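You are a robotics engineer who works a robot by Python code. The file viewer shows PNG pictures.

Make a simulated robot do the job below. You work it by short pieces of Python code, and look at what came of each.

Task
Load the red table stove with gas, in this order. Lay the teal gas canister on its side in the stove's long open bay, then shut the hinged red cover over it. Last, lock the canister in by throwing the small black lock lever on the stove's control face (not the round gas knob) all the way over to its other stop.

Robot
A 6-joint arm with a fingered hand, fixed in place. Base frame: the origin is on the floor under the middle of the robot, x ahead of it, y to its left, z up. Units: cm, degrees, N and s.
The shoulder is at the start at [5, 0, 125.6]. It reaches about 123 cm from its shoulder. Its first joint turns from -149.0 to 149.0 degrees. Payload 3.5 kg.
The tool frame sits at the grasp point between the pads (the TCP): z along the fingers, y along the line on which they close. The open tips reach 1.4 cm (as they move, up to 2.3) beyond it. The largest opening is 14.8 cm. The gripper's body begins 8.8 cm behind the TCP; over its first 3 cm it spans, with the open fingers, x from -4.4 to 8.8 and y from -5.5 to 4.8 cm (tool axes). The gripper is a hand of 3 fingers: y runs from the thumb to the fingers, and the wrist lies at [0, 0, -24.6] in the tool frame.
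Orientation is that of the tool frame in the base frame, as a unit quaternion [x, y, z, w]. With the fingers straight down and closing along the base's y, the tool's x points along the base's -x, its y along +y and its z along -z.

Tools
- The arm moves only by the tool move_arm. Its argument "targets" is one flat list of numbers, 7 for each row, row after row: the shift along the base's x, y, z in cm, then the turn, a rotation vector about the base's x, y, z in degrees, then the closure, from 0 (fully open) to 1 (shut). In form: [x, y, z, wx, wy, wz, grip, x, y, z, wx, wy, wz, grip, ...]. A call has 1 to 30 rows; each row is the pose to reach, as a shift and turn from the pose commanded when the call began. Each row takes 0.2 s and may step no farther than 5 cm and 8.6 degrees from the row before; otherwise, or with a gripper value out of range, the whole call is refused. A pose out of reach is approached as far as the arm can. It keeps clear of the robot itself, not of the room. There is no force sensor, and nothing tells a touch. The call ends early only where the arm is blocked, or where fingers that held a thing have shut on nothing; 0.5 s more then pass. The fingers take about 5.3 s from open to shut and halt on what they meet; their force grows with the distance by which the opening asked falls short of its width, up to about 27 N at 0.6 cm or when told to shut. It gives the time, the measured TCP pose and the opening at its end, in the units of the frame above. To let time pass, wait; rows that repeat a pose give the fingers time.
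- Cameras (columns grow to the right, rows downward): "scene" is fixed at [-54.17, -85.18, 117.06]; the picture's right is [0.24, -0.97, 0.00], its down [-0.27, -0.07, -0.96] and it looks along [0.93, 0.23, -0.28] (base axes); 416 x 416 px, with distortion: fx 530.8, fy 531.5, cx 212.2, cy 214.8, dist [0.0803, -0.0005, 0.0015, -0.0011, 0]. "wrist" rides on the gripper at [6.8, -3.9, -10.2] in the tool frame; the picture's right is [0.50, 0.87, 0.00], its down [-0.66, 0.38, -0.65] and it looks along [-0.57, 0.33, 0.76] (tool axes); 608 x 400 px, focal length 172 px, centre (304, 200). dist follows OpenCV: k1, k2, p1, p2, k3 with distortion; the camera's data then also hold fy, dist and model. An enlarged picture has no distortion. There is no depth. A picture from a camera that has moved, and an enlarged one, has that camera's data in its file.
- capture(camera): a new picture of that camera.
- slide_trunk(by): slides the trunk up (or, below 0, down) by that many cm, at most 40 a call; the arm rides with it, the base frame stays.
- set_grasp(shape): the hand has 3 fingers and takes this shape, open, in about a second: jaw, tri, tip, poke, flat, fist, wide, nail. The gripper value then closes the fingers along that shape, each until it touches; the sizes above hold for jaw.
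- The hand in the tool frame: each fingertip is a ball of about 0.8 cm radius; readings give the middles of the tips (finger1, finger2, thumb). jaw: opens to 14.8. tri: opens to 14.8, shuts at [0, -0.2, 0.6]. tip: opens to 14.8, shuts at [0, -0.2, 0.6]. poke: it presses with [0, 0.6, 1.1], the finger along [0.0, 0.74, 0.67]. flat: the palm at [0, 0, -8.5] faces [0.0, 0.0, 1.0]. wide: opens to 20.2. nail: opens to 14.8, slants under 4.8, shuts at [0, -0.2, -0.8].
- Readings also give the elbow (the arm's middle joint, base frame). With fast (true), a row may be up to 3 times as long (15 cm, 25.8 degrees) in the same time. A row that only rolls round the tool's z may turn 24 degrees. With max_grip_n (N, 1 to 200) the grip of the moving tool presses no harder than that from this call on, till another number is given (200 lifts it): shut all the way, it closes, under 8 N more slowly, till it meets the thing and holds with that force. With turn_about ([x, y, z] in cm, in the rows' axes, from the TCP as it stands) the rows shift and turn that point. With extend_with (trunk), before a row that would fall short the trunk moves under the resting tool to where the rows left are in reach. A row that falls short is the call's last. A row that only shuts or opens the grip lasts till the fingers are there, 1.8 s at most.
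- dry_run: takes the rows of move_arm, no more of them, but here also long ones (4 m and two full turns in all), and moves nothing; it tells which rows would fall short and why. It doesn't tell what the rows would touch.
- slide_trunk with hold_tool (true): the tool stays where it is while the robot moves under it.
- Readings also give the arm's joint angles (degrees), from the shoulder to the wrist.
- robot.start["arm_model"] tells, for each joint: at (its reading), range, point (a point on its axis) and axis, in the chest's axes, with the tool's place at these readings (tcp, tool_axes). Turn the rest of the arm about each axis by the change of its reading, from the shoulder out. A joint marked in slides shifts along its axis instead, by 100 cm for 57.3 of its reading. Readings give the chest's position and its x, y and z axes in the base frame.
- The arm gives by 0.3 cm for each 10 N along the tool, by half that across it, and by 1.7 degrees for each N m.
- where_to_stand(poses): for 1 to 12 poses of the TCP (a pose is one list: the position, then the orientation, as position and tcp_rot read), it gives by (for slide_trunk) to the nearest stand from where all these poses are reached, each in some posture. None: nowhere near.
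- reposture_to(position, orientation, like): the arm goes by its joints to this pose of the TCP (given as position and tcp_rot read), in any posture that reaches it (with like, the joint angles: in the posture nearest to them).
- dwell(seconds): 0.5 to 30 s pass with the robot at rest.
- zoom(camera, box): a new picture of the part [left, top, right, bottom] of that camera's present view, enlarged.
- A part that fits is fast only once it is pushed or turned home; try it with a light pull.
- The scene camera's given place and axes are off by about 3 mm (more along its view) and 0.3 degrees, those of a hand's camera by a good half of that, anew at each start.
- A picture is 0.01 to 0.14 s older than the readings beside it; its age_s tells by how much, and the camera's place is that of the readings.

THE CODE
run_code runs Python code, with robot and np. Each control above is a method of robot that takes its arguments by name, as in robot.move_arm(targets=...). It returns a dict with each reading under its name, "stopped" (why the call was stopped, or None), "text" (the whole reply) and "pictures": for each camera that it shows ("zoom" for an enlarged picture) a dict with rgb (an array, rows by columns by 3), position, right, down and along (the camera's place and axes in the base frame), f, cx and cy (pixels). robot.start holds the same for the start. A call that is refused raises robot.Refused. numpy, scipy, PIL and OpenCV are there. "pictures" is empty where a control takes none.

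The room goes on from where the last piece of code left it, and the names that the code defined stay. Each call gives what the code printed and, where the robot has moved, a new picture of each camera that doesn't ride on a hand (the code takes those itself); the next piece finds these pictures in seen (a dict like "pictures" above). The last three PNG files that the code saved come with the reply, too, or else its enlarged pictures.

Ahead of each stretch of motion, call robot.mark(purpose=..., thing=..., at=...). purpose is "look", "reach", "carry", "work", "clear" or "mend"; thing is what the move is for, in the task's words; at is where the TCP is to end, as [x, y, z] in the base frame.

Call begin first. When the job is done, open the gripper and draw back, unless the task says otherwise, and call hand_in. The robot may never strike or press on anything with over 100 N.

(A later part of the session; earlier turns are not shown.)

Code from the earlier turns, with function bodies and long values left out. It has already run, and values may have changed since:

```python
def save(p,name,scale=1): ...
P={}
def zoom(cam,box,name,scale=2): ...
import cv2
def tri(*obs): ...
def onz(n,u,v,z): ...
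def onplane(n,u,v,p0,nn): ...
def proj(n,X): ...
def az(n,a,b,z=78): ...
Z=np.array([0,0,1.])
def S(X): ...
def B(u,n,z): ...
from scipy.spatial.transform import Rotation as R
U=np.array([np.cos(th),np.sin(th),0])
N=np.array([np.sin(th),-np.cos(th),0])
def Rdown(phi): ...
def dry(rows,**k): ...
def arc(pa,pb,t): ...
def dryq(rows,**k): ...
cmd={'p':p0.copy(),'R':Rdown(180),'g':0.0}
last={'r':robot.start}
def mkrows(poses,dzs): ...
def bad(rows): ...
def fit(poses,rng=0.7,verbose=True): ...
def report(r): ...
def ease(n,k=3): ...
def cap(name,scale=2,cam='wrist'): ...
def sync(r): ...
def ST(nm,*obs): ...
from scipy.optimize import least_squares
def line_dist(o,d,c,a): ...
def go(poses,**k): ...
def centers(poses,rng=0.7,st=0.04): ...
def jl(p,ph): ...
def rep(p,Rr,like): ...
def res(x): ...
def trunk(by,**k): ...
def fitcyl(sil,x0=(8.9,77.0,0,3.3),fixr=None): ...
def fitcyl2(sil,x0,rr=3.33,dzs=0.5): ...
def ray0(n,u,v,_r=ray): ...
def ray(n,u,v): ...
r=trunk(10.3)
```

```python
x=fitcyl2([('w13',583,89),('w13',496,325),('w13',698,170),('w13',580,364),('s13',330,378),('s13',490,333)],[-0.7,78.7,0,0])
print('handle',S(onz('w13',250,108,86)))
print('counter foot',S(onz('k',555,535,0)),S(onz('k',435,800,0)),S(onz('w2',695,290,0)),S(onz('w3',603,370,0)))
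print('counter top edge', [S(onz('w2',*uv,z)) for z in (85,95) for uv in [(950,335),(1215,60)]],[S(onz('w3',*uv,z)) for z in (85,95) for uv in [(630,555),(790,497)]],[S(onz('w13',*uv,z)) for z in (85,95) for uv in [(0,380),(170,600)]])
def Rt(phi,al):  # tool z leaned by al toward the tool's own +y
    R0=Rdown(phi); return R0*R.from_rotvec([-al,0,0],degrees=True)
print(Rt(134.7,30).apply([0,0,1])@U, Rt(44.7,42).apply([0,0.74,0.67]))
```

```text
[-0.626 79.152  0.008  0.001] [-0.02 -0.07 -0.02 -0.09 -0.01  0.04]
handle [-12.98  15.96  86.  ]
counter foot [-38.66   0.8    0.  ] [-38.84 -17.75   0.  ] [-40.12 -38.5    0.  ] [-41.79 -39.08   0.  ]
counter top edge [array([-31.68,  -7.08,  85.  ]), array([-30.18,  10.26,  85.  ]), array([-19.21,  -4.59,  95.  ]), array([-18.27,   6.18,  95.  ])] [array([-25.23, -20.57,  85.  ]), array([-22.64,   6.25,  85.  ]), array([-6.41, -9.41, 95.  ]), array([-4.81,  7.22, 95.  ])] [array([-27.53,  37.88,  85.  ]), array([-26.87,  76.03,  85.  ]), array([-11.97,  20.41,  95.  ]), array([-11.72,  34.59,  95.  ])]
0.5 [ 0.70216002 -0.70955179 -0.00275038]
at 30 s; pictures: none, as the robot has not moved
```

```python
L=24.56
H=np.array([-5.4,79.1]); NC=9.3
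zw=last['r']['chest position'][2]
a0=12
pb=B(-14.6,NC,zw-L*np.cos(np.radians(a0)))
robot.mark(purpose='reach',thing='hinged red cover',at=[float(pb[0]),float(pb[1]),84.2])
r=robot.set_grasp(shape='poke'); cmd['g']=0; report(r)
def jl2(p,Rr):
    zt=Rr.apply([0,0,1]); wp=np.array(p)-L*zt; ex=Rr.apply([1,0,0])
    return jl(wp,np.degrees(np.arctan2(ex[1],ex[0])))
r=rep(pb,Rt(134.7,a0),jl2(pb,Rt(134.7,a0)))
cap('w14'); zoom('scene',[230,170,416,356],'s14')
```

```text
t 32.0 stopped None pos [32.86, -83.41, 90.68] S [ 1.17 16.97 90.68] rot [0.392, 0.92, 0.003, 0.001] w 0.0 tips [[1.5, 0.88, -2.9], [-1.52, 0.87, -2.86], [0.01, 0.53, 0.55]] j [71.6, 0.0, 12.6, 12.6, 0.1, -90.1, -115.6] chest 115.23
t 33.4 stopped None pos [16.24, -89.1, 91.23] S [-14.65   9.33  91.23] rot [0.382, 0.918, 0.096, 0.042] w 0.0 tips [[1.64, 0.97, -3.37], [-1.66, 1.0, -3.27], [0.0, 0.02, 0.64]] j [85.3, 0.0, 14.0, 14.0, 9.4, -97.5, -129.5] chest 115.19
s14 (416, 416, 3) 1194.8 -39.0 100.5
at 33 s; pictures: scene, w14.png, s14.png
```

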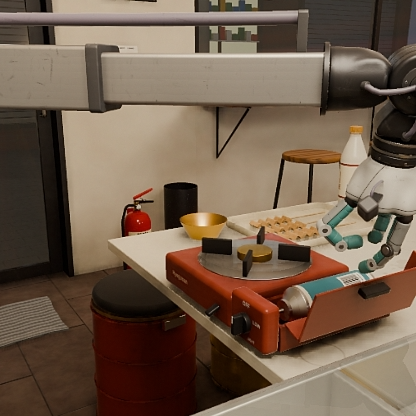

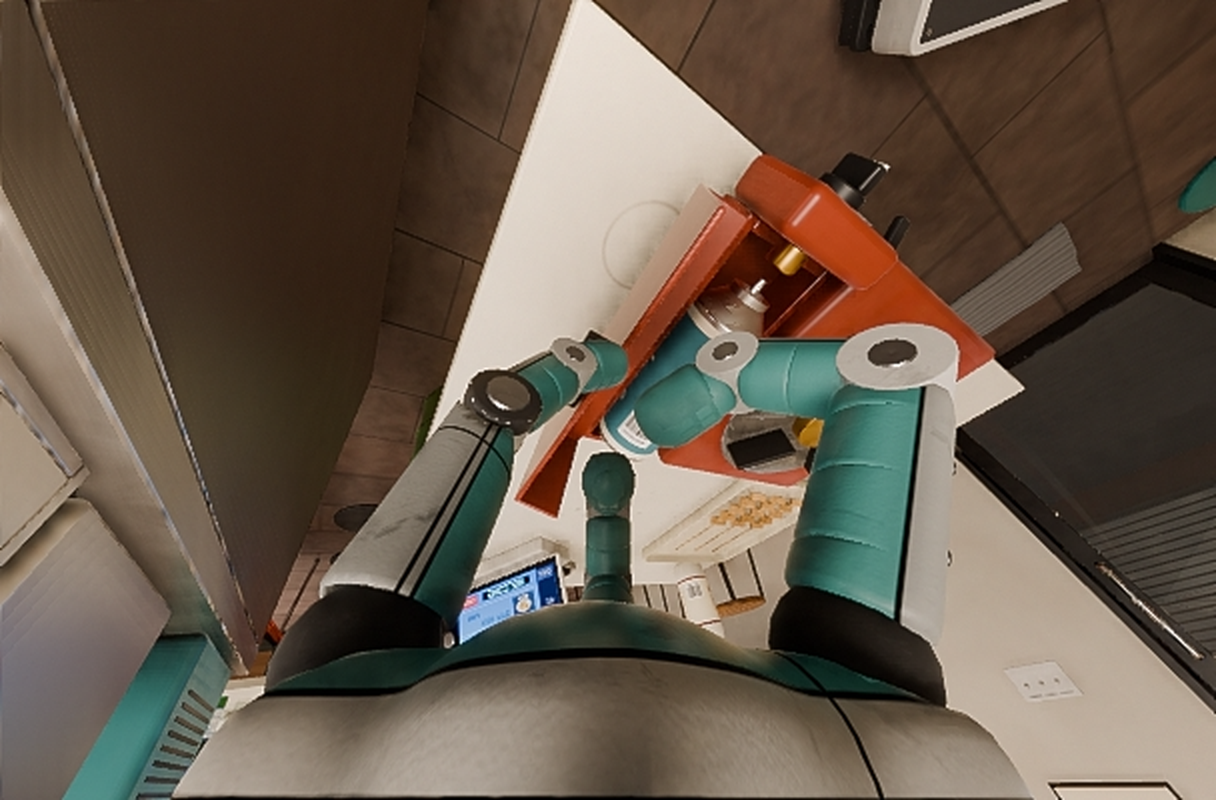

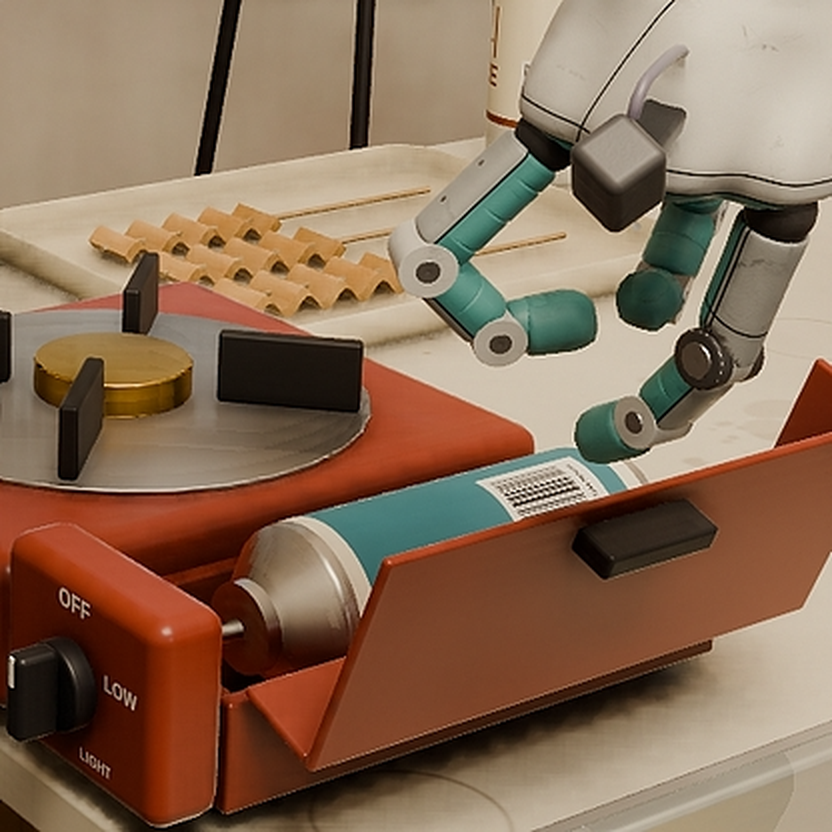

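```python
k=ST('f1 distal pin',('w14',726,350),('s14',501,343)); print(cmd['R'].inv().apply(k-np.array(r['position'])))
k=ST('f1 mid pin',('w14',892,352),('s14',428,271)); print(cmd['R'].inv().apply(k-np.array(r['position'])))
k=ST('th distal pin',('w14',575,353),('s14',634,422)); print(cmd['R'].inv().apply(k-np.array(r['position'])))
k=ST('th mid pin',('w14',507,393),('s14',697,358)); print(cmd['R'].inv().apply(k-np.array(r['position'])))
zoom('wrist',[400,65,490,135],'lv2')
r=trunk(109.65-115.2)
TIP=np.array([0,0,0.62])
def cover_pose(u,z,zw):
    al=np.degrees(np.arccos(min(1,(zw-z)/(L+0.62)))); Rr=Rt(134.7,al)
    return (B(u,NC,z)-Rr.apply(TIP),Rr,0),al
def cover_uz(thd,xc=7.8,yc=4.55):
    t=np.radians(thd); return H+np.array([xc*np.cos(t)-yc*np.sin(t),xc*np.sin(t)+yc*np.cos(t)])
cap('w15'); zoom('scene',[280,220,416,356],'s15')
```

```text
f1 distal pin [-13.95   5.19  94.01] [ 13.83 -85.67  94.01] [0.01, 0.01]
[ 4.13322343  1.26232329 -2.57379176]
f1 mid pin [-13.15   2.88  96.4 ] [ 12.77 -83.47  96.4 ] [0.01, 0.01]
[ 6.44258066  2.53590187 -4.74647829]
th distal pin [-16.55   8.21  91.83] [ 14.1  -89.65  91.83] [0.06, 0.06]
[ 1.11432495 -1.74153705 -0.98357948]
th mid pin [-18.77   8.    94.57] [ 12.37 -91.06  94.57] [0.07, 0.07]
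[ 1.32897053 -3.3447842  -4.12557342]
lv2 (400, 608, 3) 985.2 -501.7 771.4
t 34.6 stopped None pos [16.08, -89.09, 85.67] S [-14.75   9.21  85.67] rot [0.382, 0.918, 0.096, 0.041] w 0.0 tips [[1.64, 0.97, -3.37], [-1.66, 1.0, -3.27], [0.0, 0.02, 0.64]] j [85.3, 0.0, 14.0, 14.0, 9.2, -97.4, -129.4] chest 109.74
s15 (416, 416, 3) 1636.2 -206.8 -15.5
at 35 s; pictures: scene, lv2.png, w15.png, s15.png
```

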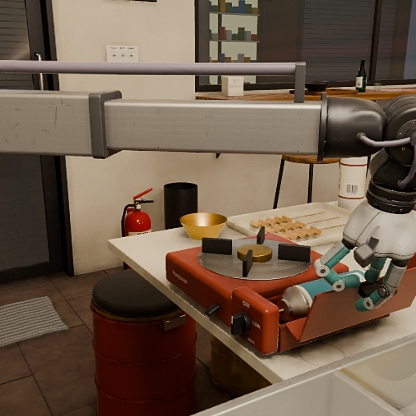

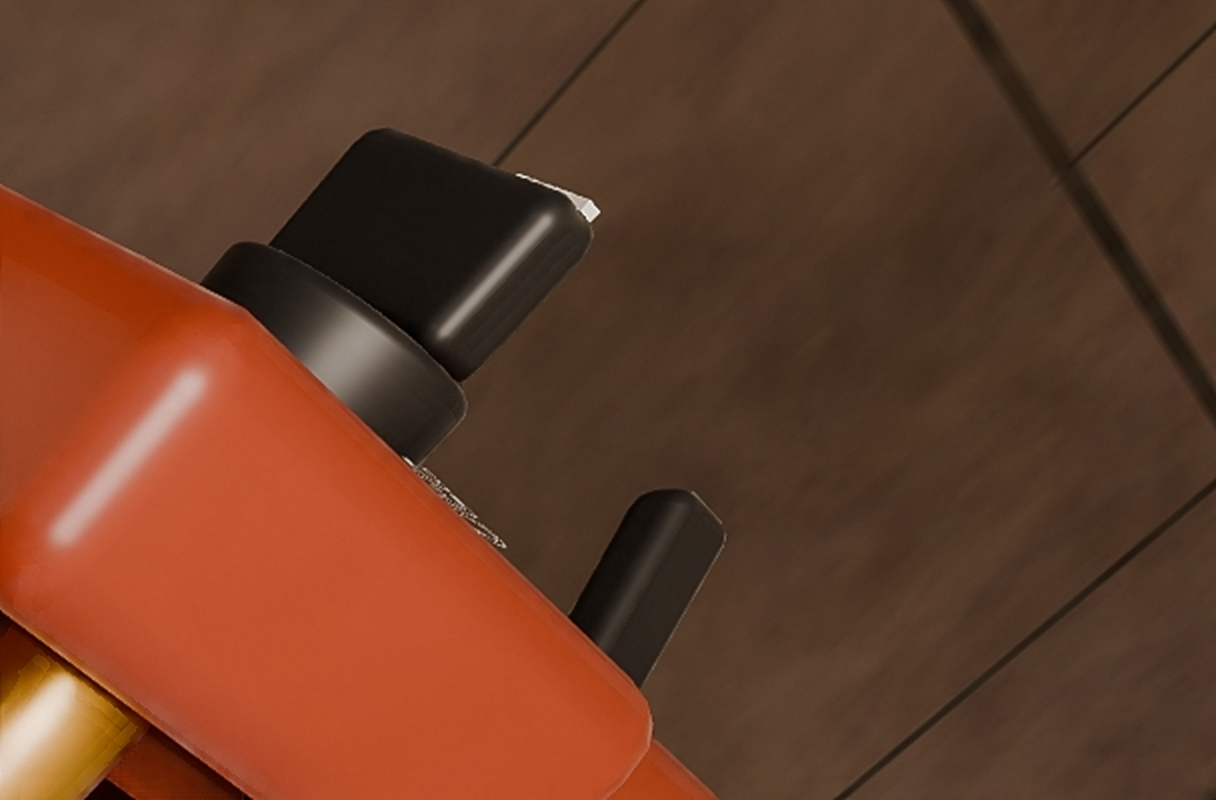

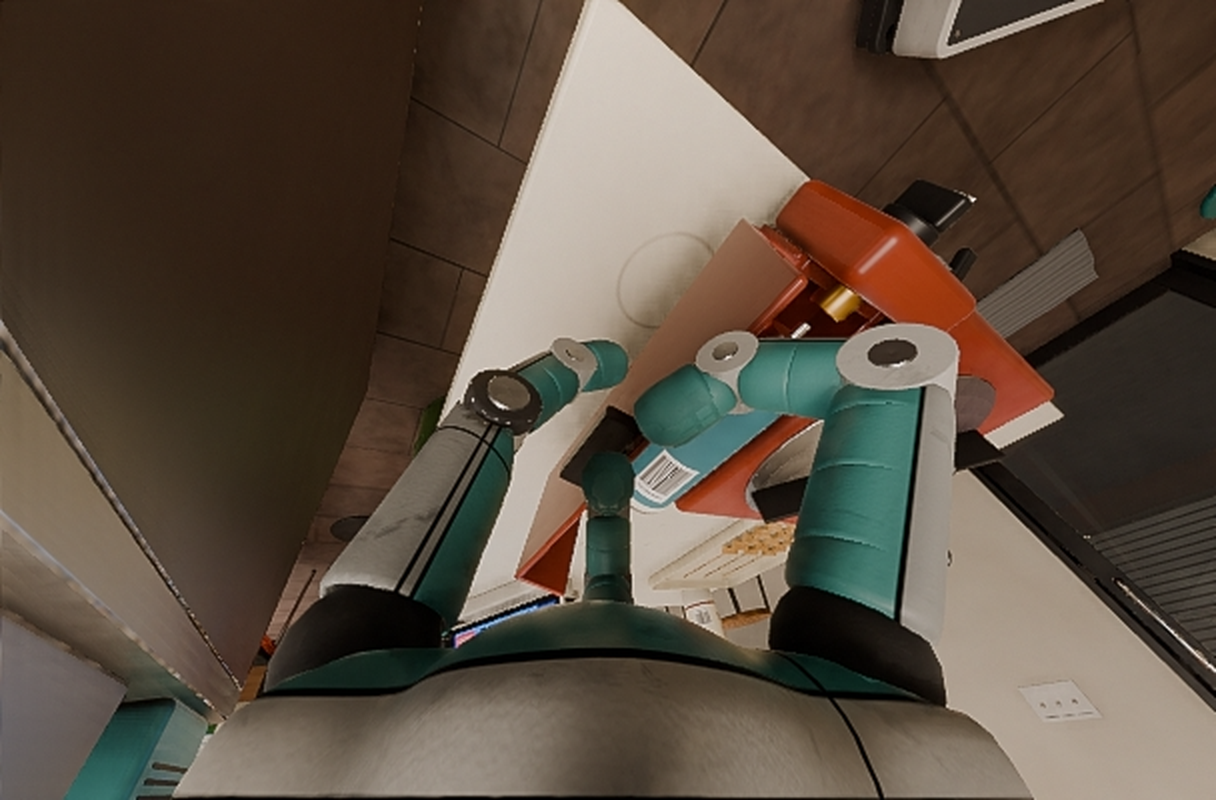

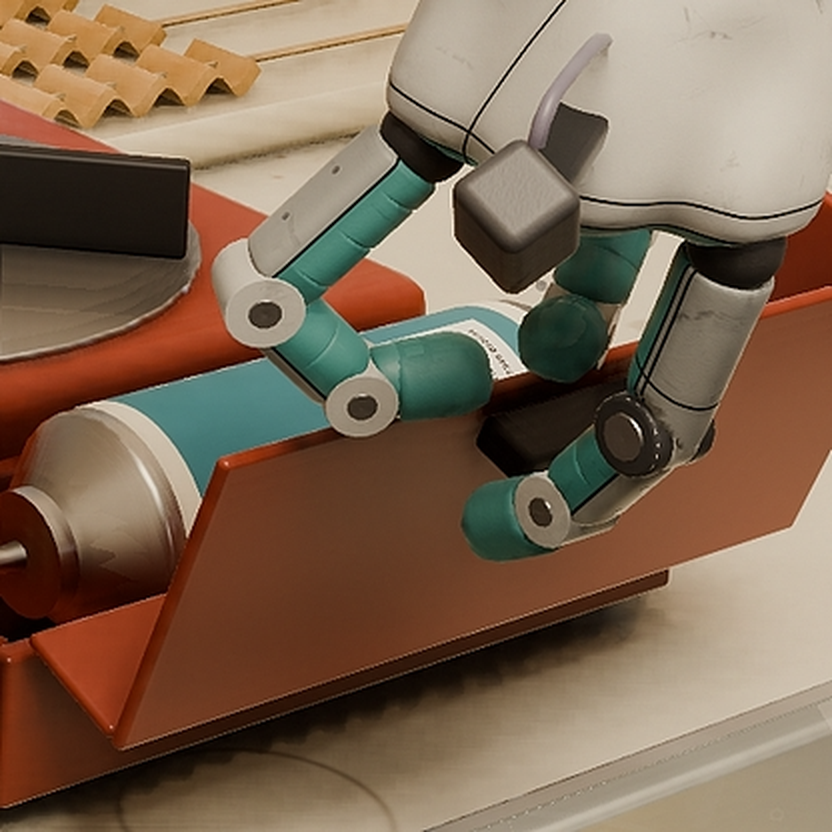

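```python
zw=cmd['p'][2]+L*np.cos(np.radians(a0))
t0=S(cmd['p']+cmd['R'].apply(TIP)); print(t0,zw)
path=[np.array([t0[0],t0[2]])]+[cover_uz(t,xc=8.1 if t>100 else 8.1-0.2*min(1,(100-t)/30)) for t in np.arange(110,29,-2.0)]
path=np.array(path); sl=np.r_[0,np.cumsum(np.linalg.norm(np.diff(path,axis=0),axis=1))]
pts=[(np.interp(t*sl[-1],sl,path[:,0]),np.interp(t*sl[-1],sl,path[:,1])) for t in ease(17,2)]
pp=[cover_pose(u,z,zw) for u,z in pts]; poses=[p[0] for p in pp]
print(np.round(pts,2).tolist(),np.round([p[1] for p in pp],1))
c,bw=centers(poses,rng=0.6,st=0.1); print(c.round(2),bw)
```

```text
[-14.47   9.3   85.06] 109.69
[[-14.01, 85.08], [-13.09, 85.12], [-12.26, 85.36], [-11.61, 86.01], [-10.88, 86.58], [-10.1, 87.05], [-9.27, 87.45], [-8.4, 87.76], [-7.51, 87.99], [-6.6, 88.14], [-5.68, 88.21], [-4.76, 88.19], [-3.85, 88.08], [-2.95, 87.88], [-2.08, 87.59], [-1.24, 87.21], [-0.83, 86.99]] [12.2 12.7 14.9 19.9 23.4 26.  28.  29.5 30.5 31.1 31.5 31.4 30.9 30.  28.6 26.8 25.6]
[-0.   -0.   -0.   -0.    0.05  0.05  0.05  0.05  0.05  0.05  0.05 -0.   -0.05 -0.15 -0.15 -0.2  -0.15] [0.5 0.5 0.5 0.5 0.6 0.6 0.6 0.6 0.6 0.6 0.6 0.5 0.6 0.6 0.6 0.7 0.6]
at 35 s; pictures: scene
```

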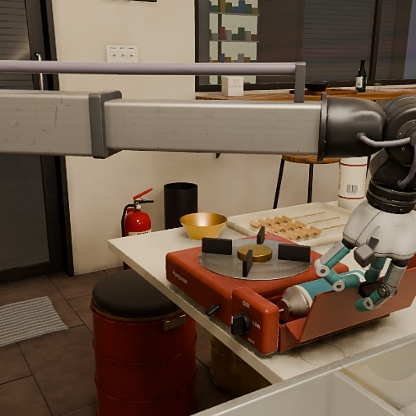

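```python
robot.mark(purpose='work',thing='hinged red cover',at=[float(v) for v in poses[-1][0]])
r=go(poses)
cap('w16'); zoom('scene',[210,220,400,380],'s16')
```

```text
t 38.4 stopped None pos [25.91, -79.49, 87.56] S [-1.01  9.3  87.56] rot [0.375, 0.9, 0.205, 0.085] w 0.0 tips [[1.64, 0.97, -3.37], [-1.66, 1.0, -3.27], [0.0, 0.02, 0.64]] j [81.2, 0.0, 12.6, 12.6, 21.1, -104.8, -123.1] chest 109.76
s16 (416, 416, 3) 1172.0 4.8 21.8
at 38 s; pictures: scene, w16.png, s16.png
```

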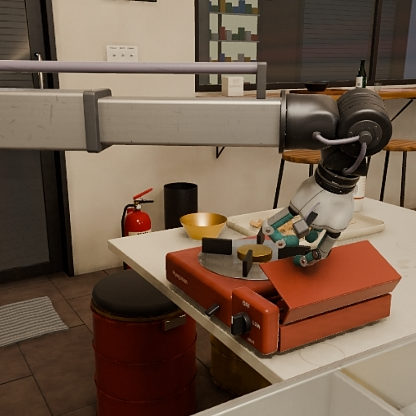

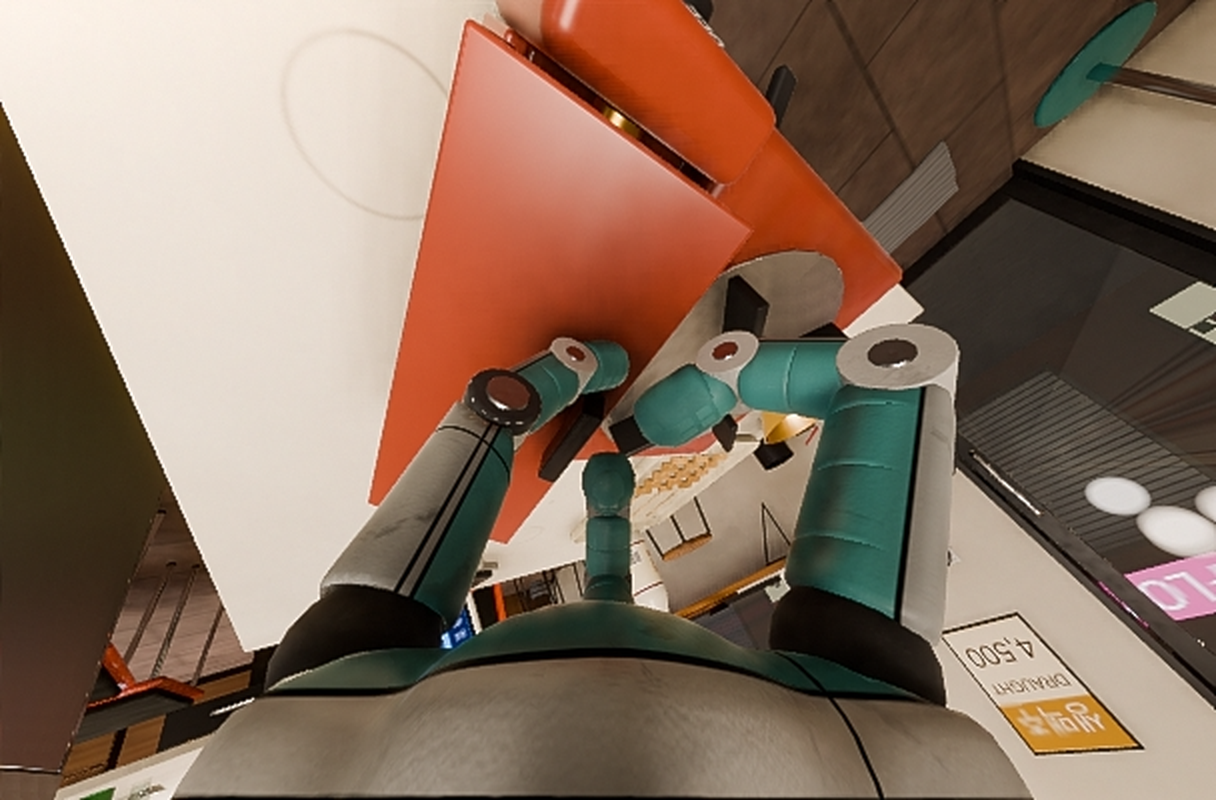

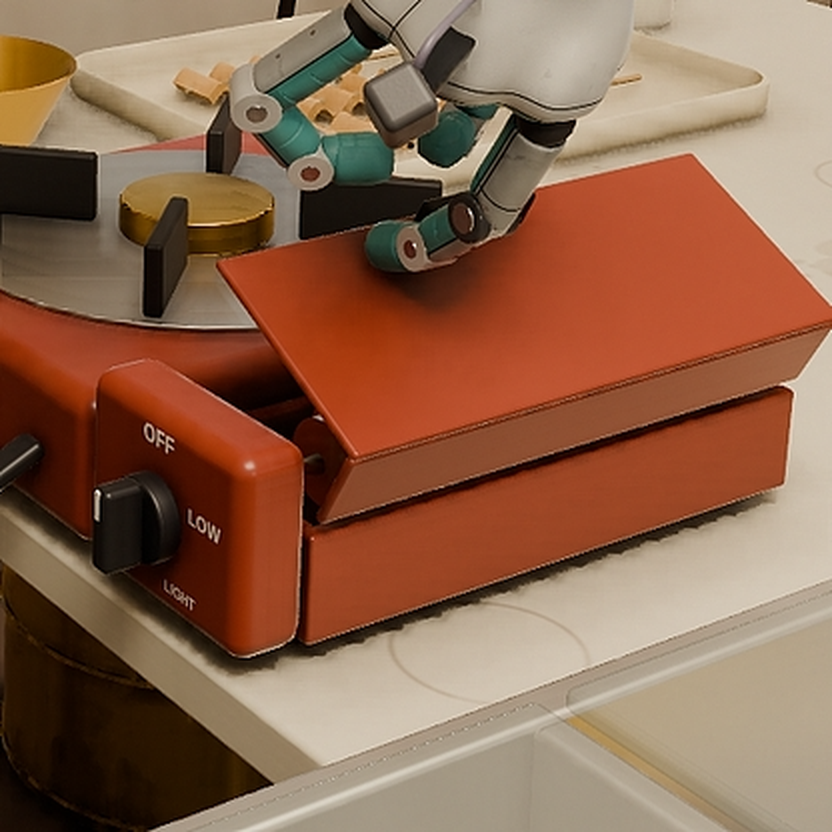

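```python
l1=S(ST('lip',('s16',217,261),('w16',751,231)))[[0,2]]; c1=S(ST('corner',('s16',355,459),('w16',468,21)))[[0,2]]
l0=np.array([-12.05,86.85]); c0_=np.array([-8.95,78.3])
an=lambda v:np.degrees(np.arctan2(v[1],v[0]))
print(an(l0-c0_),an(l1-c1)); d=np.radians(an(l1-c1)-an(l0-c0_)); Rm=np.array([[np.cos(d),-np.sin(d)],[np.sin(d),np.cos(d)]])
Hn=np.linalg.solve(np.eye(2)-Rm,(l1+c1)/2-Rm@(l0+c0_)/2); print('hinge',Hn)
d=np.radians(-an(l1-c1)); Rm=np.array([[np.cos(d),-np.sin(d)],[np.sin(d),np.cos(d)]]); tp=S(np.array(r['position'])+cmd['R'].apply(TIP))[[0,2]]
print('shut lip',Hn+Rm@(l1-Hn),'corner',Hn+Rm@(c1-Hn),'tip',Hn+Rm@(tp-Hn))
pp=[cover_pose(*cover_uz(30-20*t,xc=7.9-0.3*t),zw) for t in ease(6,2)]; poses=[p[0] for p in pp]; print([round(p[1],1) for p in pp])
c,bw=centers(poses,rng=0.6,st=0.1); print(c.round(2),bw)
```

```text
lip [ 1.18  3.04 86.83] [ 23.07 -73.5   86.83] [0.01, 0.01]
corner [-6.89  3.03 82.53] [ 17.33 -79.17  82.53] [0.0, 0.0]
109.92928241418856 28.050372129805535
hinge [-5.46415012 79.22082073]
shut lip [ 3.9777402  82.81178817] corner [-5.16637813 82.81178817] tip [ 2.36321604 83.8646945 ]
[np.float64(24.7), np.float64(22.5), np.float64(20.0), np.float64(16.9), np.float64(12.8), np.float64(10.1)]
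[-0.   -0.05 -0.   -0.    0.05  0.05] [0.7 0.6 0.5 0.5 0.6 0.6]
at 38 s; pictures: scene
```

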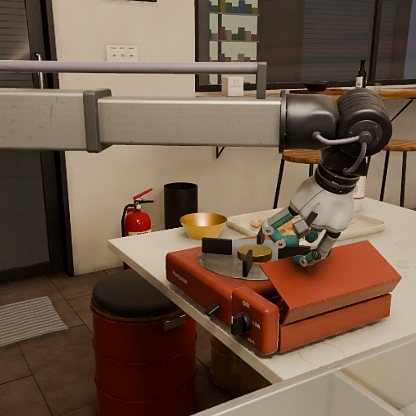

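```python
pe=poses[-1][0]
robot.mark(purpose='work',thing='hinged red cover',at=[float(pe[0]),float(pe[1]),84.3])
r=go(poses)
def tipS(r): return S(np.array(r['position'])+R.from_quat(r['tcp_rot']).apply(r['fingertips'][2]))
print(tipS(r))
if 'out of reach' not in r['text']:
    r=trunk(83.68-tipS(r)[2]); print(tipS(r))
cap('w17'); zoom('scene',[210,220,400,380],'s17')
```

```text
t 40.1 stopped None pos [27.46, -77.96, 85.58] S [ 1.17  9.3  85.58] rot [0.384, 0.919, 0.08, 0.032] w 0.0 tips [[1.64, 0.97, -3.37], [-1.66, 1.0, -3.27], [0.0, 0.02, 0.64]] j [76.4, 0.0, 11.3, 11.3, 8.4, -95.2, -120.8] chest 109.74
[ 1.3   9.3  84.95]
t 40.8 stopped None pos [27.42, -78.04, 84.34] S [ 1.08  9.33 84.34] rot [0.384, 0.919, 0.081, 0.033] w 0.0 tips [[1.64, 0.97, -3.37], [-1.66, 1.0, -3.27], [0.01, 0.33, 0.41]] j [76.5, 0.0, 11.3, 11.3, 8.6, -95.2, -120.8] chest 108.5
[ 1.48  9.32 83.99]
s17 (416, 416, 3) 1172.0 4.8 21.8
at 41 s; pictures: scene, w17.png, s17.png
```

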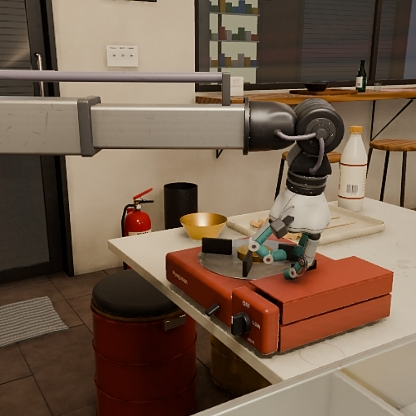

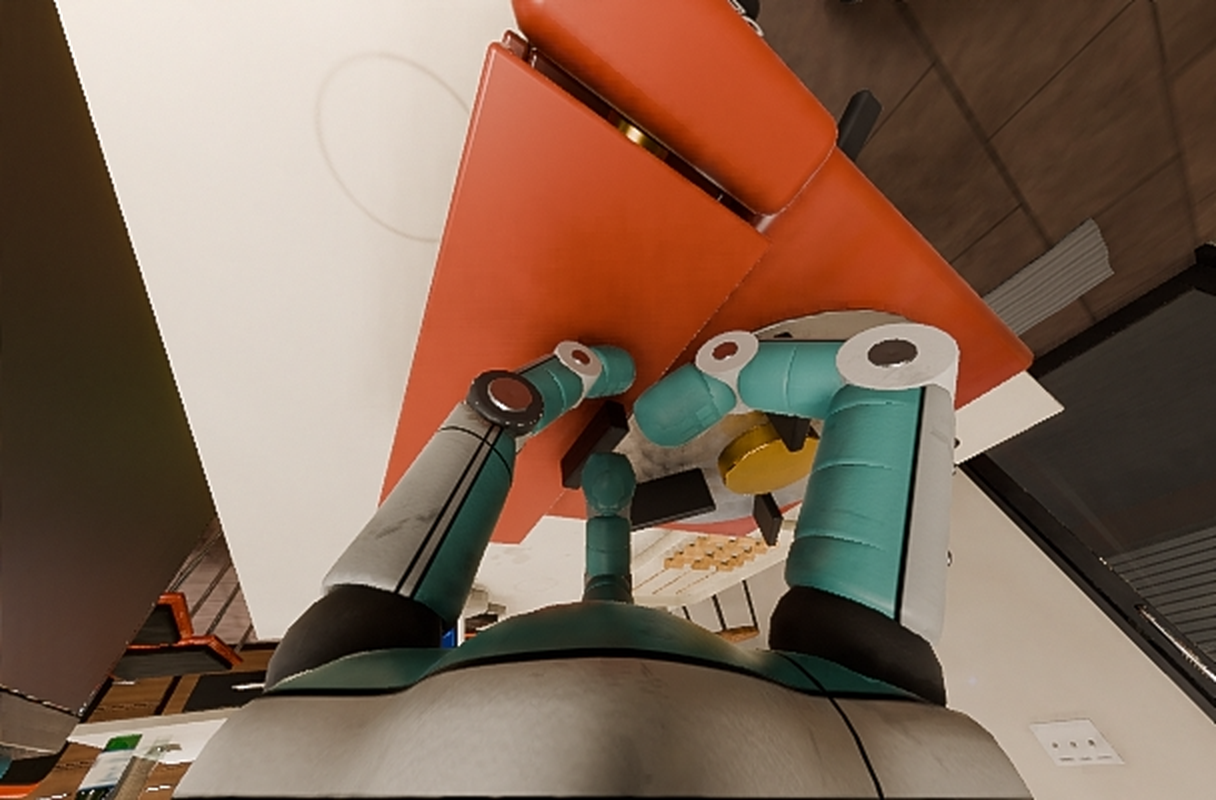

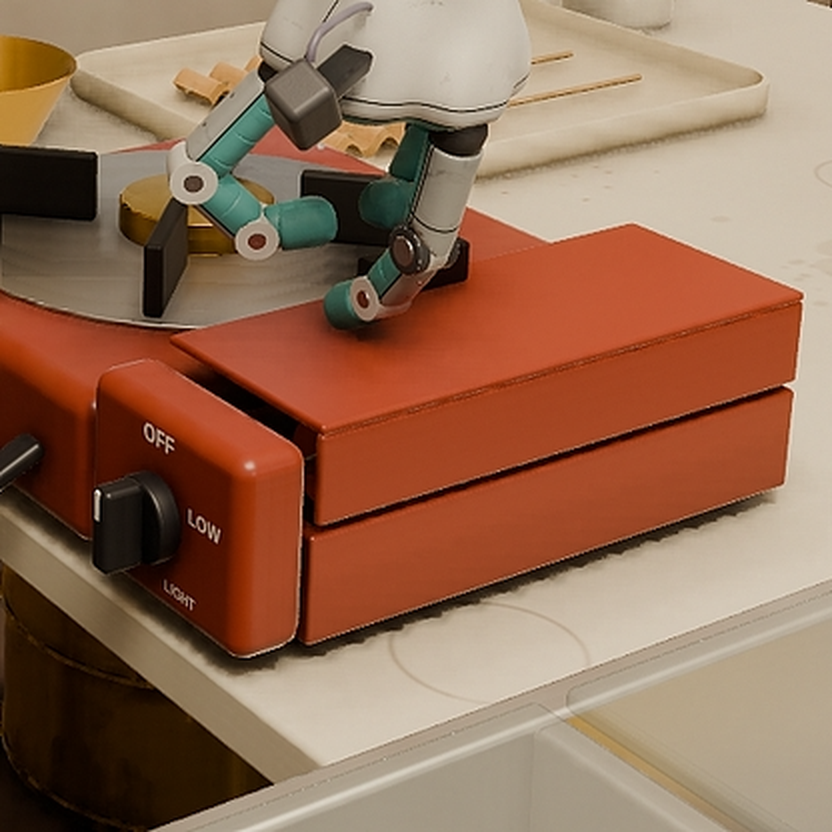

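```python
l2=S(ST('lip',('s17',171,337),('w17',771,240)))[[0,2]]; c2=S(ST('corner',('s17',324,432),('w17',492,44)))[[0,2]]
print('open by',an(l2-c2))
print('rear',S(onplane('s17',632,223,B(0,27,0),N)),S(onplane('s17',802,293,B(0,27,0),N)))
print('scene only front',S(onplane('s17',171,337,B(0,3.1,0),N)),S(onplane('s17',324,432,B(0,3.1,0),N)))
# lever: fit a box hinged about U to the silhouettes
def lev_pts(x):
    u0,n0,z0,ang,Ln,wd,tk=x; d=-N*np.cos(ang)+Z*np.sin(ang); up=N*np.sin(ang)+Z*np.cos(ang)
    return np.array([B(u0,n0,z0)+d*a+U*b*(wd/2-RR)+up*c*(tk/2-RR) for a in (-1.5,Ln-RR) for b in (-1,1) for c in (-1,1)])
RR=0.25
obs={'lv':[(262,432),(350,365),(440,298),(232,485),(280,552),(340,587),(420,540),(500,474),(570,420)],
     'j':[(139,320),(140,440),(186,507),(239,470),(241,350)],
     'lv2':[(580,598),(630,512),(670,490),(710,507),(715,560),(650,668)],
     'l':[(100,175),(72,207),(125,222)]}
def res(x):
    out=[]
    pts=lev_pts([x[0],0,*x[1:]])
    for n_,l in obs.items():
        pp_=pts-(0.5*Z if P[n_]['position'][0]<-50 else 0)
        hull=cv2.convexHull(proj(n_,pp_).astype(np.float32)).reshape(-1,2)
        k=((pp_[-1]-P[n_]['position'])@P[n_]['along'])/P[n_]['f']/P[n_]['scale']
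        out+=[-cv2.pointPolygonTest(hull,(float(a),float(b)),True)*k-RR for a,b in l]
    return out
f=least_squares(res,[8,77.8,-0.4,2.7,1.4,0.8],diff_step=1e-4); print(f.x.round(2),np.degrees(f.x[2]),np.round(f.fun,2)); LV=f.x
zoom('scene',[255,255,400,365],'s17b')
```

```text
lip [ 3.69  2.89 83.  ] [ 24.74 -71.63  83.  ] [0.0, 0.0]
corner [-5.32  2.99 82.87] [ 18.41 -78.04  82.87] [0.04, 0.04]
open by 0.8266298036209454
rear [ 4.5  27.   82.58] [-4.59 27.   82.61]
scene only front [ 4.    3.1  82.84] [-5.12  3.1  82.76]
[ 7.84 77.98 -0.38  2.99  1.4   0.79] -22.03462165736271 [-0.11 -0.08 -0.05 -0.07 -0.    0.05  0.09  0.03 -0.    0.02 -0.01 -0.39  0.01 -0.02 -0.12 -0.08  0.19  0.37  0.09  0.11  0.06 -0.22 -0.03]
s17b (416, 416, 3) 1538.4 -123.3 -65.2
at 41 s; pictures: s17b.png
```

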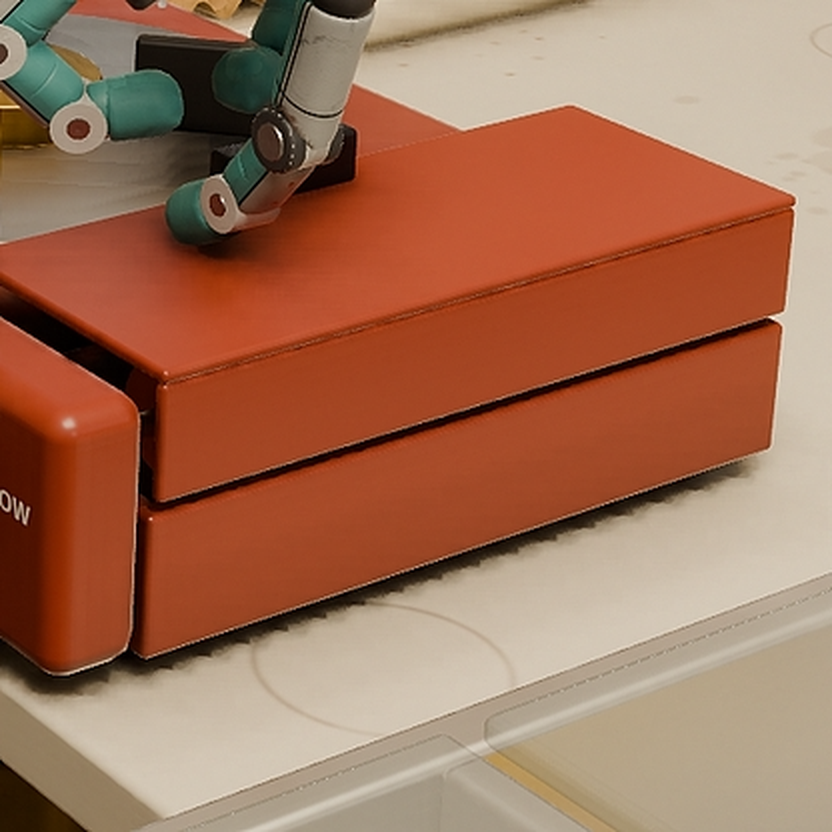

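```python
zw=cmd['p'][2]-cmd['R'].apply([0,0,L])[2]; t0=S(cmd['p']+cmd['R'].apply(TIP)); al0=np.degrees(np.arccos(-cmd['R'].apply([0,0,1])[2])); print(zw,t0,al0)
def tip_pose(u,n,ph,al,zw):
    Rr=Rt(ph,al); z=zw-(L+0.62)*np.cos(np.radians(al)); return (B(u,n,z)-Rr.apply(TIP),Rr,0)
n=17
ta=np.r_[ease(10,2),np.ones(n-10)]; tb=np.r_[0,0,ease(n-2,3)]
poses=[tip_pose(t0[0]+(7.9-t0[0])*b,t0[1]+(-4.8-t0[1])*b,134.7-90*b,al0+(45-al0)*a,zw) for a,b in zip(ta,tb)]
pr=[(cmd['p'],cmd['R'],0)]+poses
print([round(np.degrees((b[1]*a[1].inv()).magnitude()),1) for a,b in zip(pr,pr[1:])]); print([S(p[0]+p[1].apply(TIP)).tolist() for p in poses])
c,bw=centers(poses,rng=0.7,st=0.1); print(c.round(2),bw)
```

```text
108.42 [ 1.29  9.3  83.63] 10.105078570379495
[np.float64(1.9), np.float64(3.9), np.float64(4.5), np.float64(6.0), np.float64(7.9), np.float64(7.9), np.float64(7.9), np.float64(7.9), np.float64(7.9), np.float64(7.2), np.float64(6.9), np.float64(6.9), np.float64(6.9), np.float64(6.9), np.float64(6.9), np.float64(4.6), np.float64(2.3)]
[[1.29, 9.3, 83.79], [1.29, 9.3, 84.21], [1.46, 8.94, 84.73], [1.8, 8.22, 85.36], [2.31, 7.13, 86.1], [2.82, 6.05, 86.93], [3.32, 4.96, 87.87], [3.83, 3.88, 88.9], [4.34, 2.79, 90.02], [4.85, 1.71, 90.62], [5.36, 0.62, 90.62], [5.87, -0.46, 90.62], [6.37, -1.55, 90.62], [6.88, -2.63, 90.62], [7.39, -3.72, 90.62], [7.73, -4.44, 90.62], [7.9, -4.8, 90.62]]
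[-0.1  -0.15 -0.05 -0.    0.1   0.05  0.05  0.05  0.1   0.05  0.05 -0.   -0.05 -0.1  -0.1  -0.2  -0.1 ] [0.7 0.8 0.6 0.5 0.7 0.6 0.6 0.6 0.7 0.6 0.6 0.7 0.6 0.7 0.7 0.7 0.7]
at 41 s; pictures: scene
```

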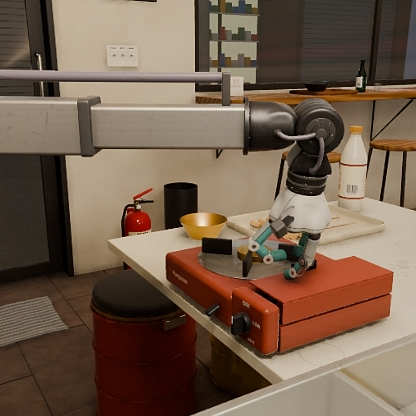

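```python
pl=B(7.9,-2.0,75.2)-Rt(44.7,45).apply(TIP)
robot.mark(purpose='reach',thing='small black lock lever',at=[float(v) for v in pl])
r=go(poses); print(tipS(r))
if 'out of reach' not in r['text'] and not r['stopped']:
    cap('w18')
    r=trunk(75.2-tipS(r)[2]); print(tipS(r))
cap('w19'); zoom('scene',[150,250,260,360],'s19')
```

```text
t 44.7 stopped None pos [22.09, -62.99, 91.08] S [ 7.88 -5.12 91.08] rot [0.855, 0.352, 0.145, 0.353] w 0.0 tips [[1.64, 0.97, -3.37], [-1.66, 1.0, -3.27], [0.03, -0.03, 0.57]] j [84.5, 0.0, 2.0, 2.0, 32.2, -56.9, -49.0] chest 108.52
[ 7.91 -4.74 90.65]
t 47.0 stopped None pos [22.13, -62.87, 75.57] S [ 7.99 -5.18 75.57] rot [0.855, 0.351, 0.146, 0.353] w 0.0 tips [[1.64, 0.97, -3.37], [-1.66, 1.0, -3.27], [0.03, -0.03, 0.57]] j [84.5, 0.0, 2.0, 2.0, 32.3, -56.9, -49.1] chest 93.02
[ 8.02 -4.79 75.15]
s19 (416, 416, 3) 2011.5 235.0 -131.3
at 47 s; pictures: scene, w18.png, w19.png, s19.png
```

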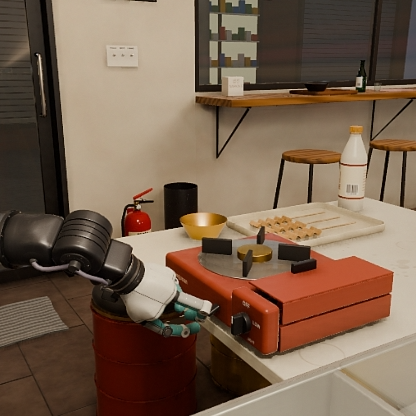

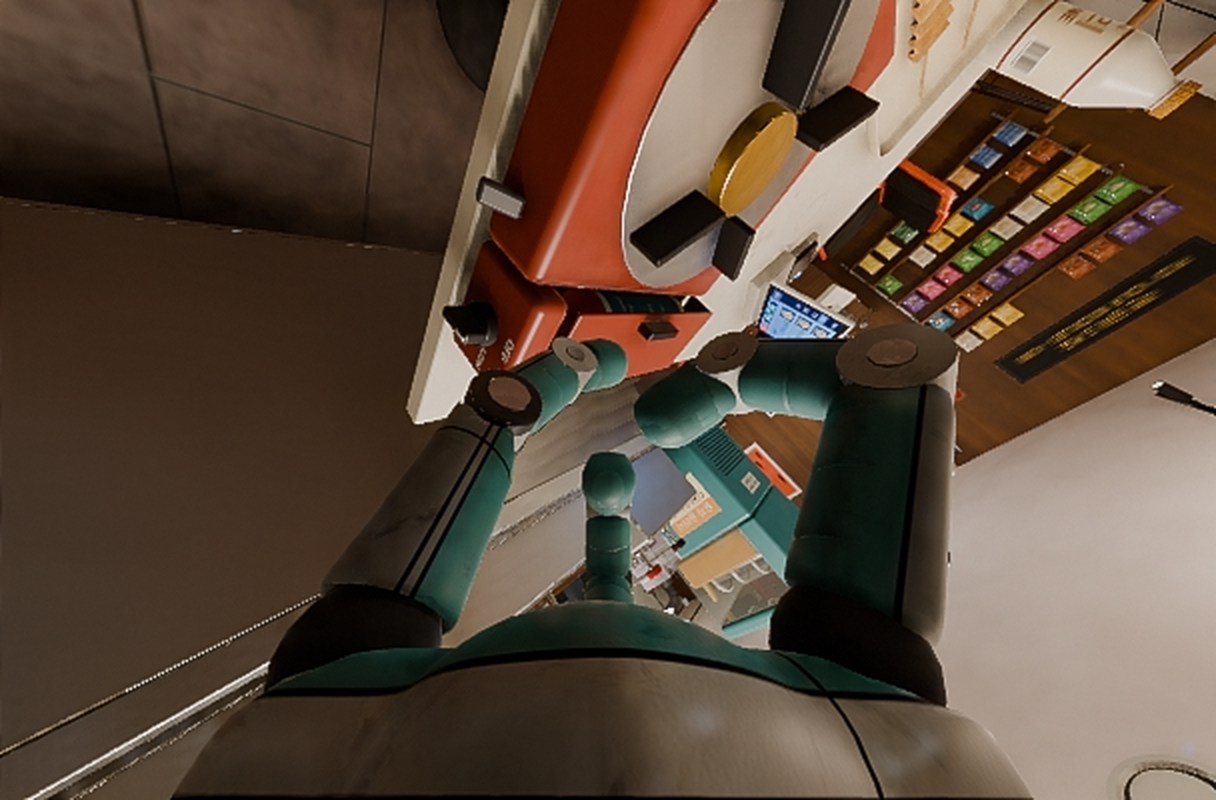

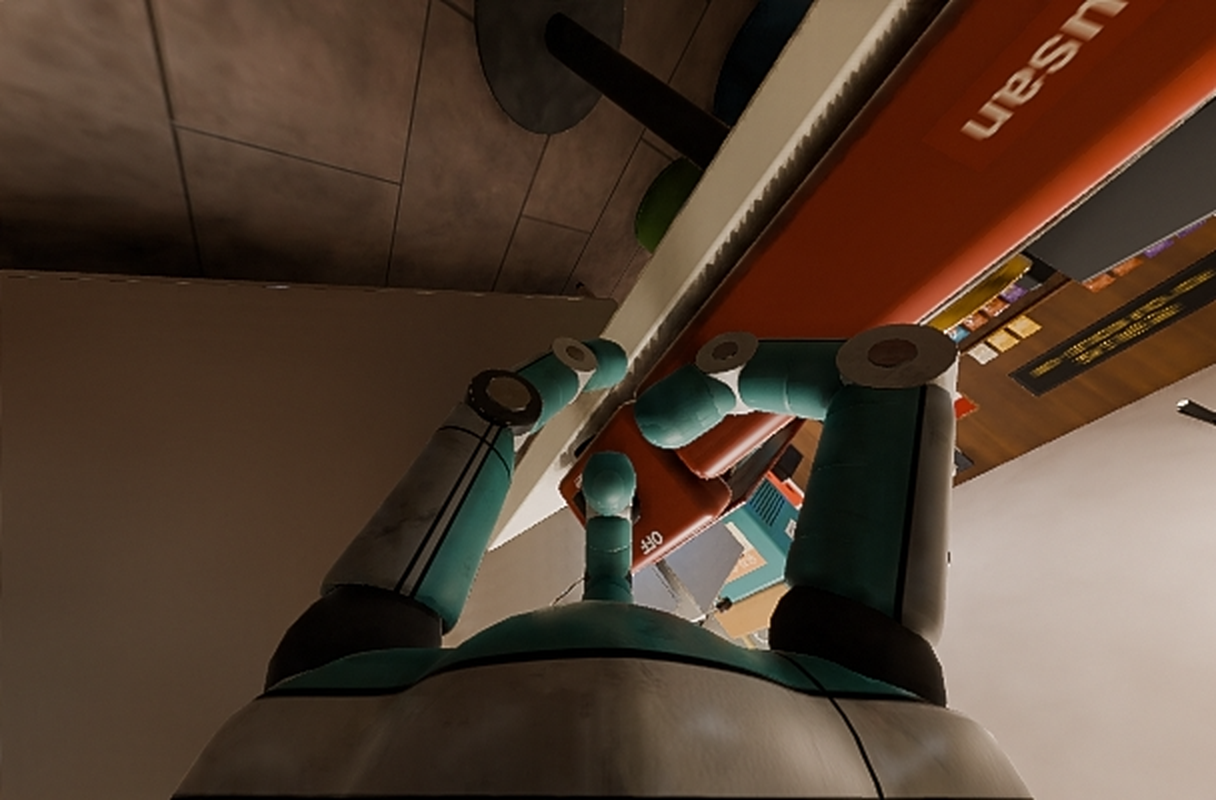

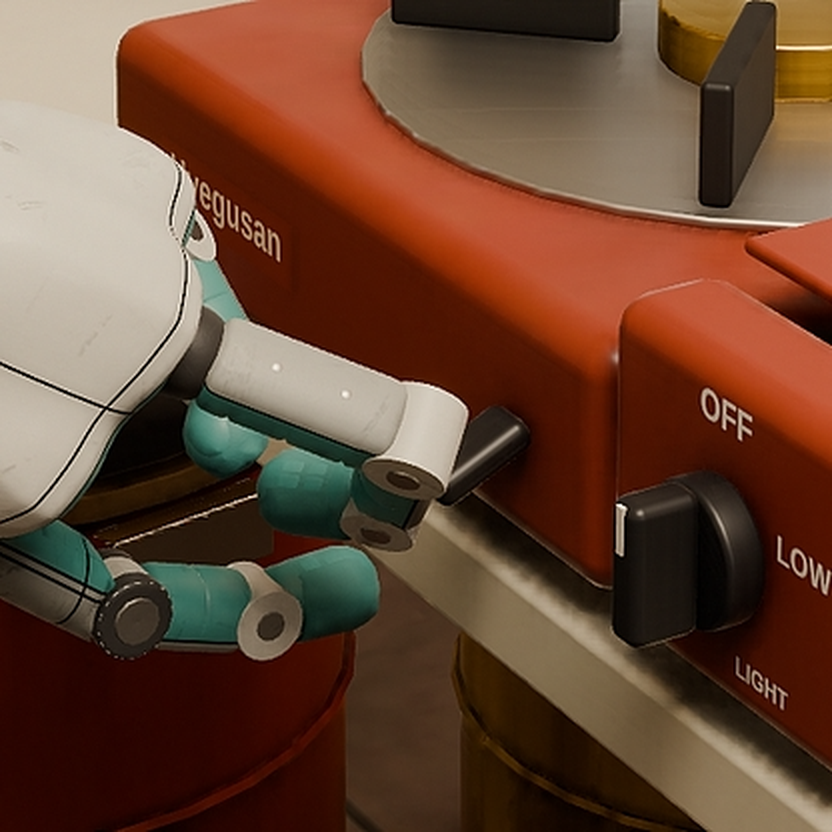

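```python
ST('lever tip',('w18',482,190),('j',186,502)); ST('lever tip',('w18',482,190),('lv',282,520))
print('mark',S(onplane('w18',445,318,B(-0.35,0,0),U)), proj('s19',B(8.02,-4.79,75.15-0.5)))
pa=cmd['p'].copy(); d=2.85*N-0.1*U
poses=[(pa+d*t,cmd['R'],0) for t in ease(4,2)]
c,bw=centers(poses,rng=0.7,st=0.1); print(c,bw)
poses=[(p+Z*c[0]*0.7,Rr,g) for p,Rr,g in poses]
r=go(poses); print(tipS(r))
zoom('wrist',[240,130,420,290],'w20'); zoom('scene',[170,265,260,355],'s20')
```

```text
lever tip [ 7.91 -2.43 76.86] [ 24.   -64.88  76.86] [0.01, 0.01]
lever tip [ 7.93 -2.49 76.83] [ 23.98 -64.82  76.83] [0.07, 0.07]
mark [-0.36 -3.01 77.78] [339.49195505 575.36775235]
[-0.   -0.05 -0.   -0.  ] [0.7 0.6 0.7 0.7]
t 48.2 stopped None pos [24.16, -65.02, 75.6] S [ 7.92 -2.22 75.6 ] rot [0.855, 0.353, 0.146, 0.352] w 0.0 tips [[1.64, 0.97, -3.37], [-1.66, 1.0, -3.27], [0.03, -0.03, 0.57]] j [82.5, 0.0, 2.6, 2.6, 31.1, -55.9, -47.0] chest 93.02
[ 7.95 -1.84 75.17]
w20 (400, 608, 3) 431.0 239.0 175.0
s20 (416, 416, 3) 2458.1 194.9 -230.0
at 48 s; pictures: scene, w20.png, s20.png
```

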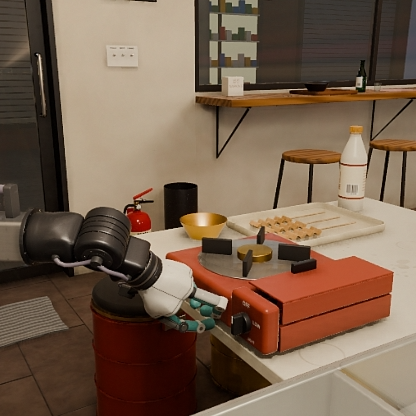

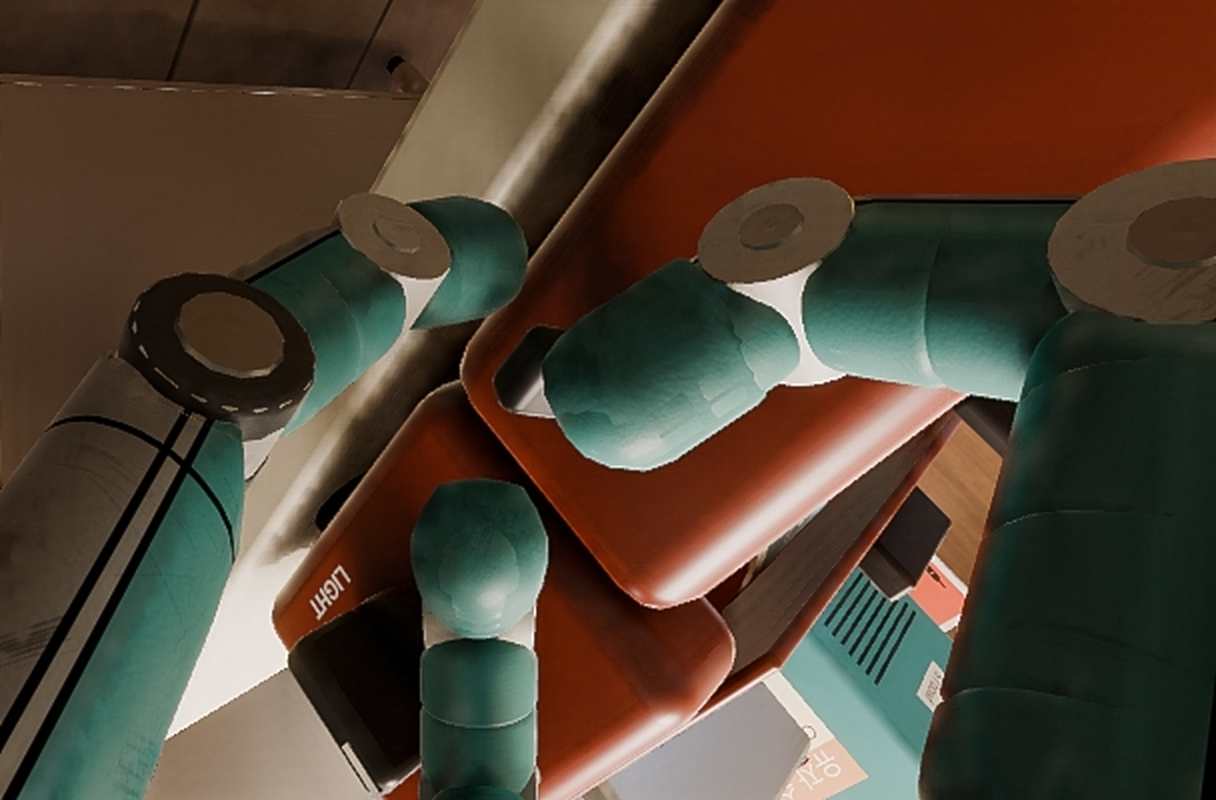

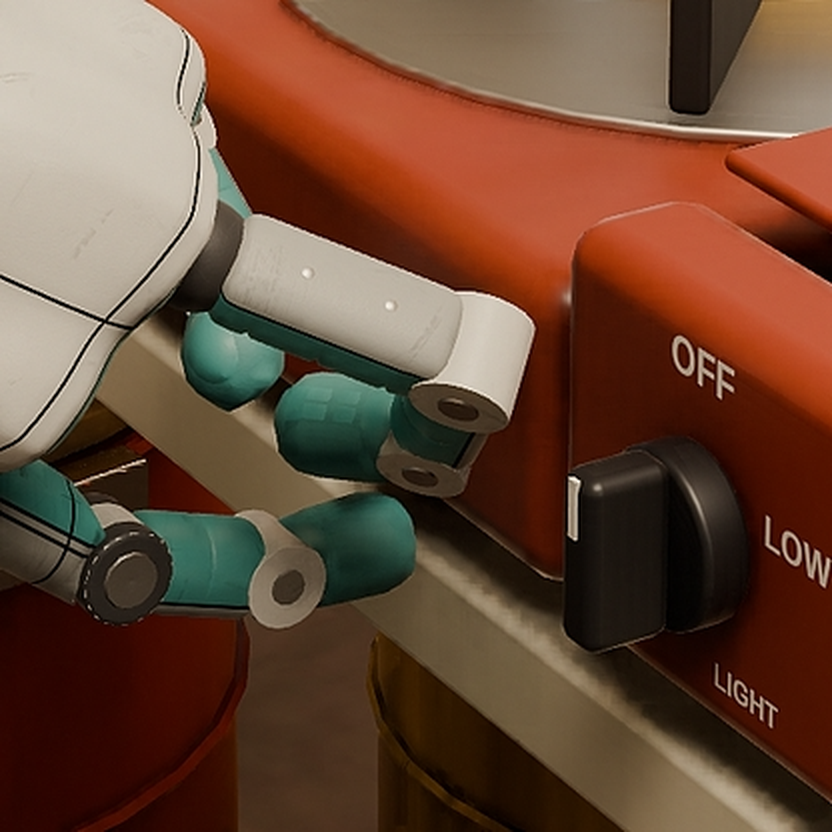

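```python
robot.mark(purpose='work',thing='small black lock lever',at=[24.16,-65.02,78.0])
r=trunk(2.3); print(tipS(r))
zoom('wrist',[240,130,420,290],'w21'); zoom('scene',[170,265,260,355],'s21')
```

```text
t 49.1 stopped None pos [24.02, -65.0, 78.0] S [ 7.84 -2.33 78.  ] rot [0.855, 0.351, 0.146, 0.353] w 0.0 tips [[1.64, 0.97, -3.37], [-1.66, 1.0, -3.27], [0.03, -0.03, 0.57]] j [82.5, 0.0, 2.6, 2.6, 31.2, -55.9, -47.1] chest 95.22
[ 7.87 -1.95 77.58]
w21 (400, 608, 3) 431.0 239.0 175.0
s21 (416, 416, 3) 2458.1 194.9 -230.0
at 49 s; pictures: scene, w21.png, s21.png
```

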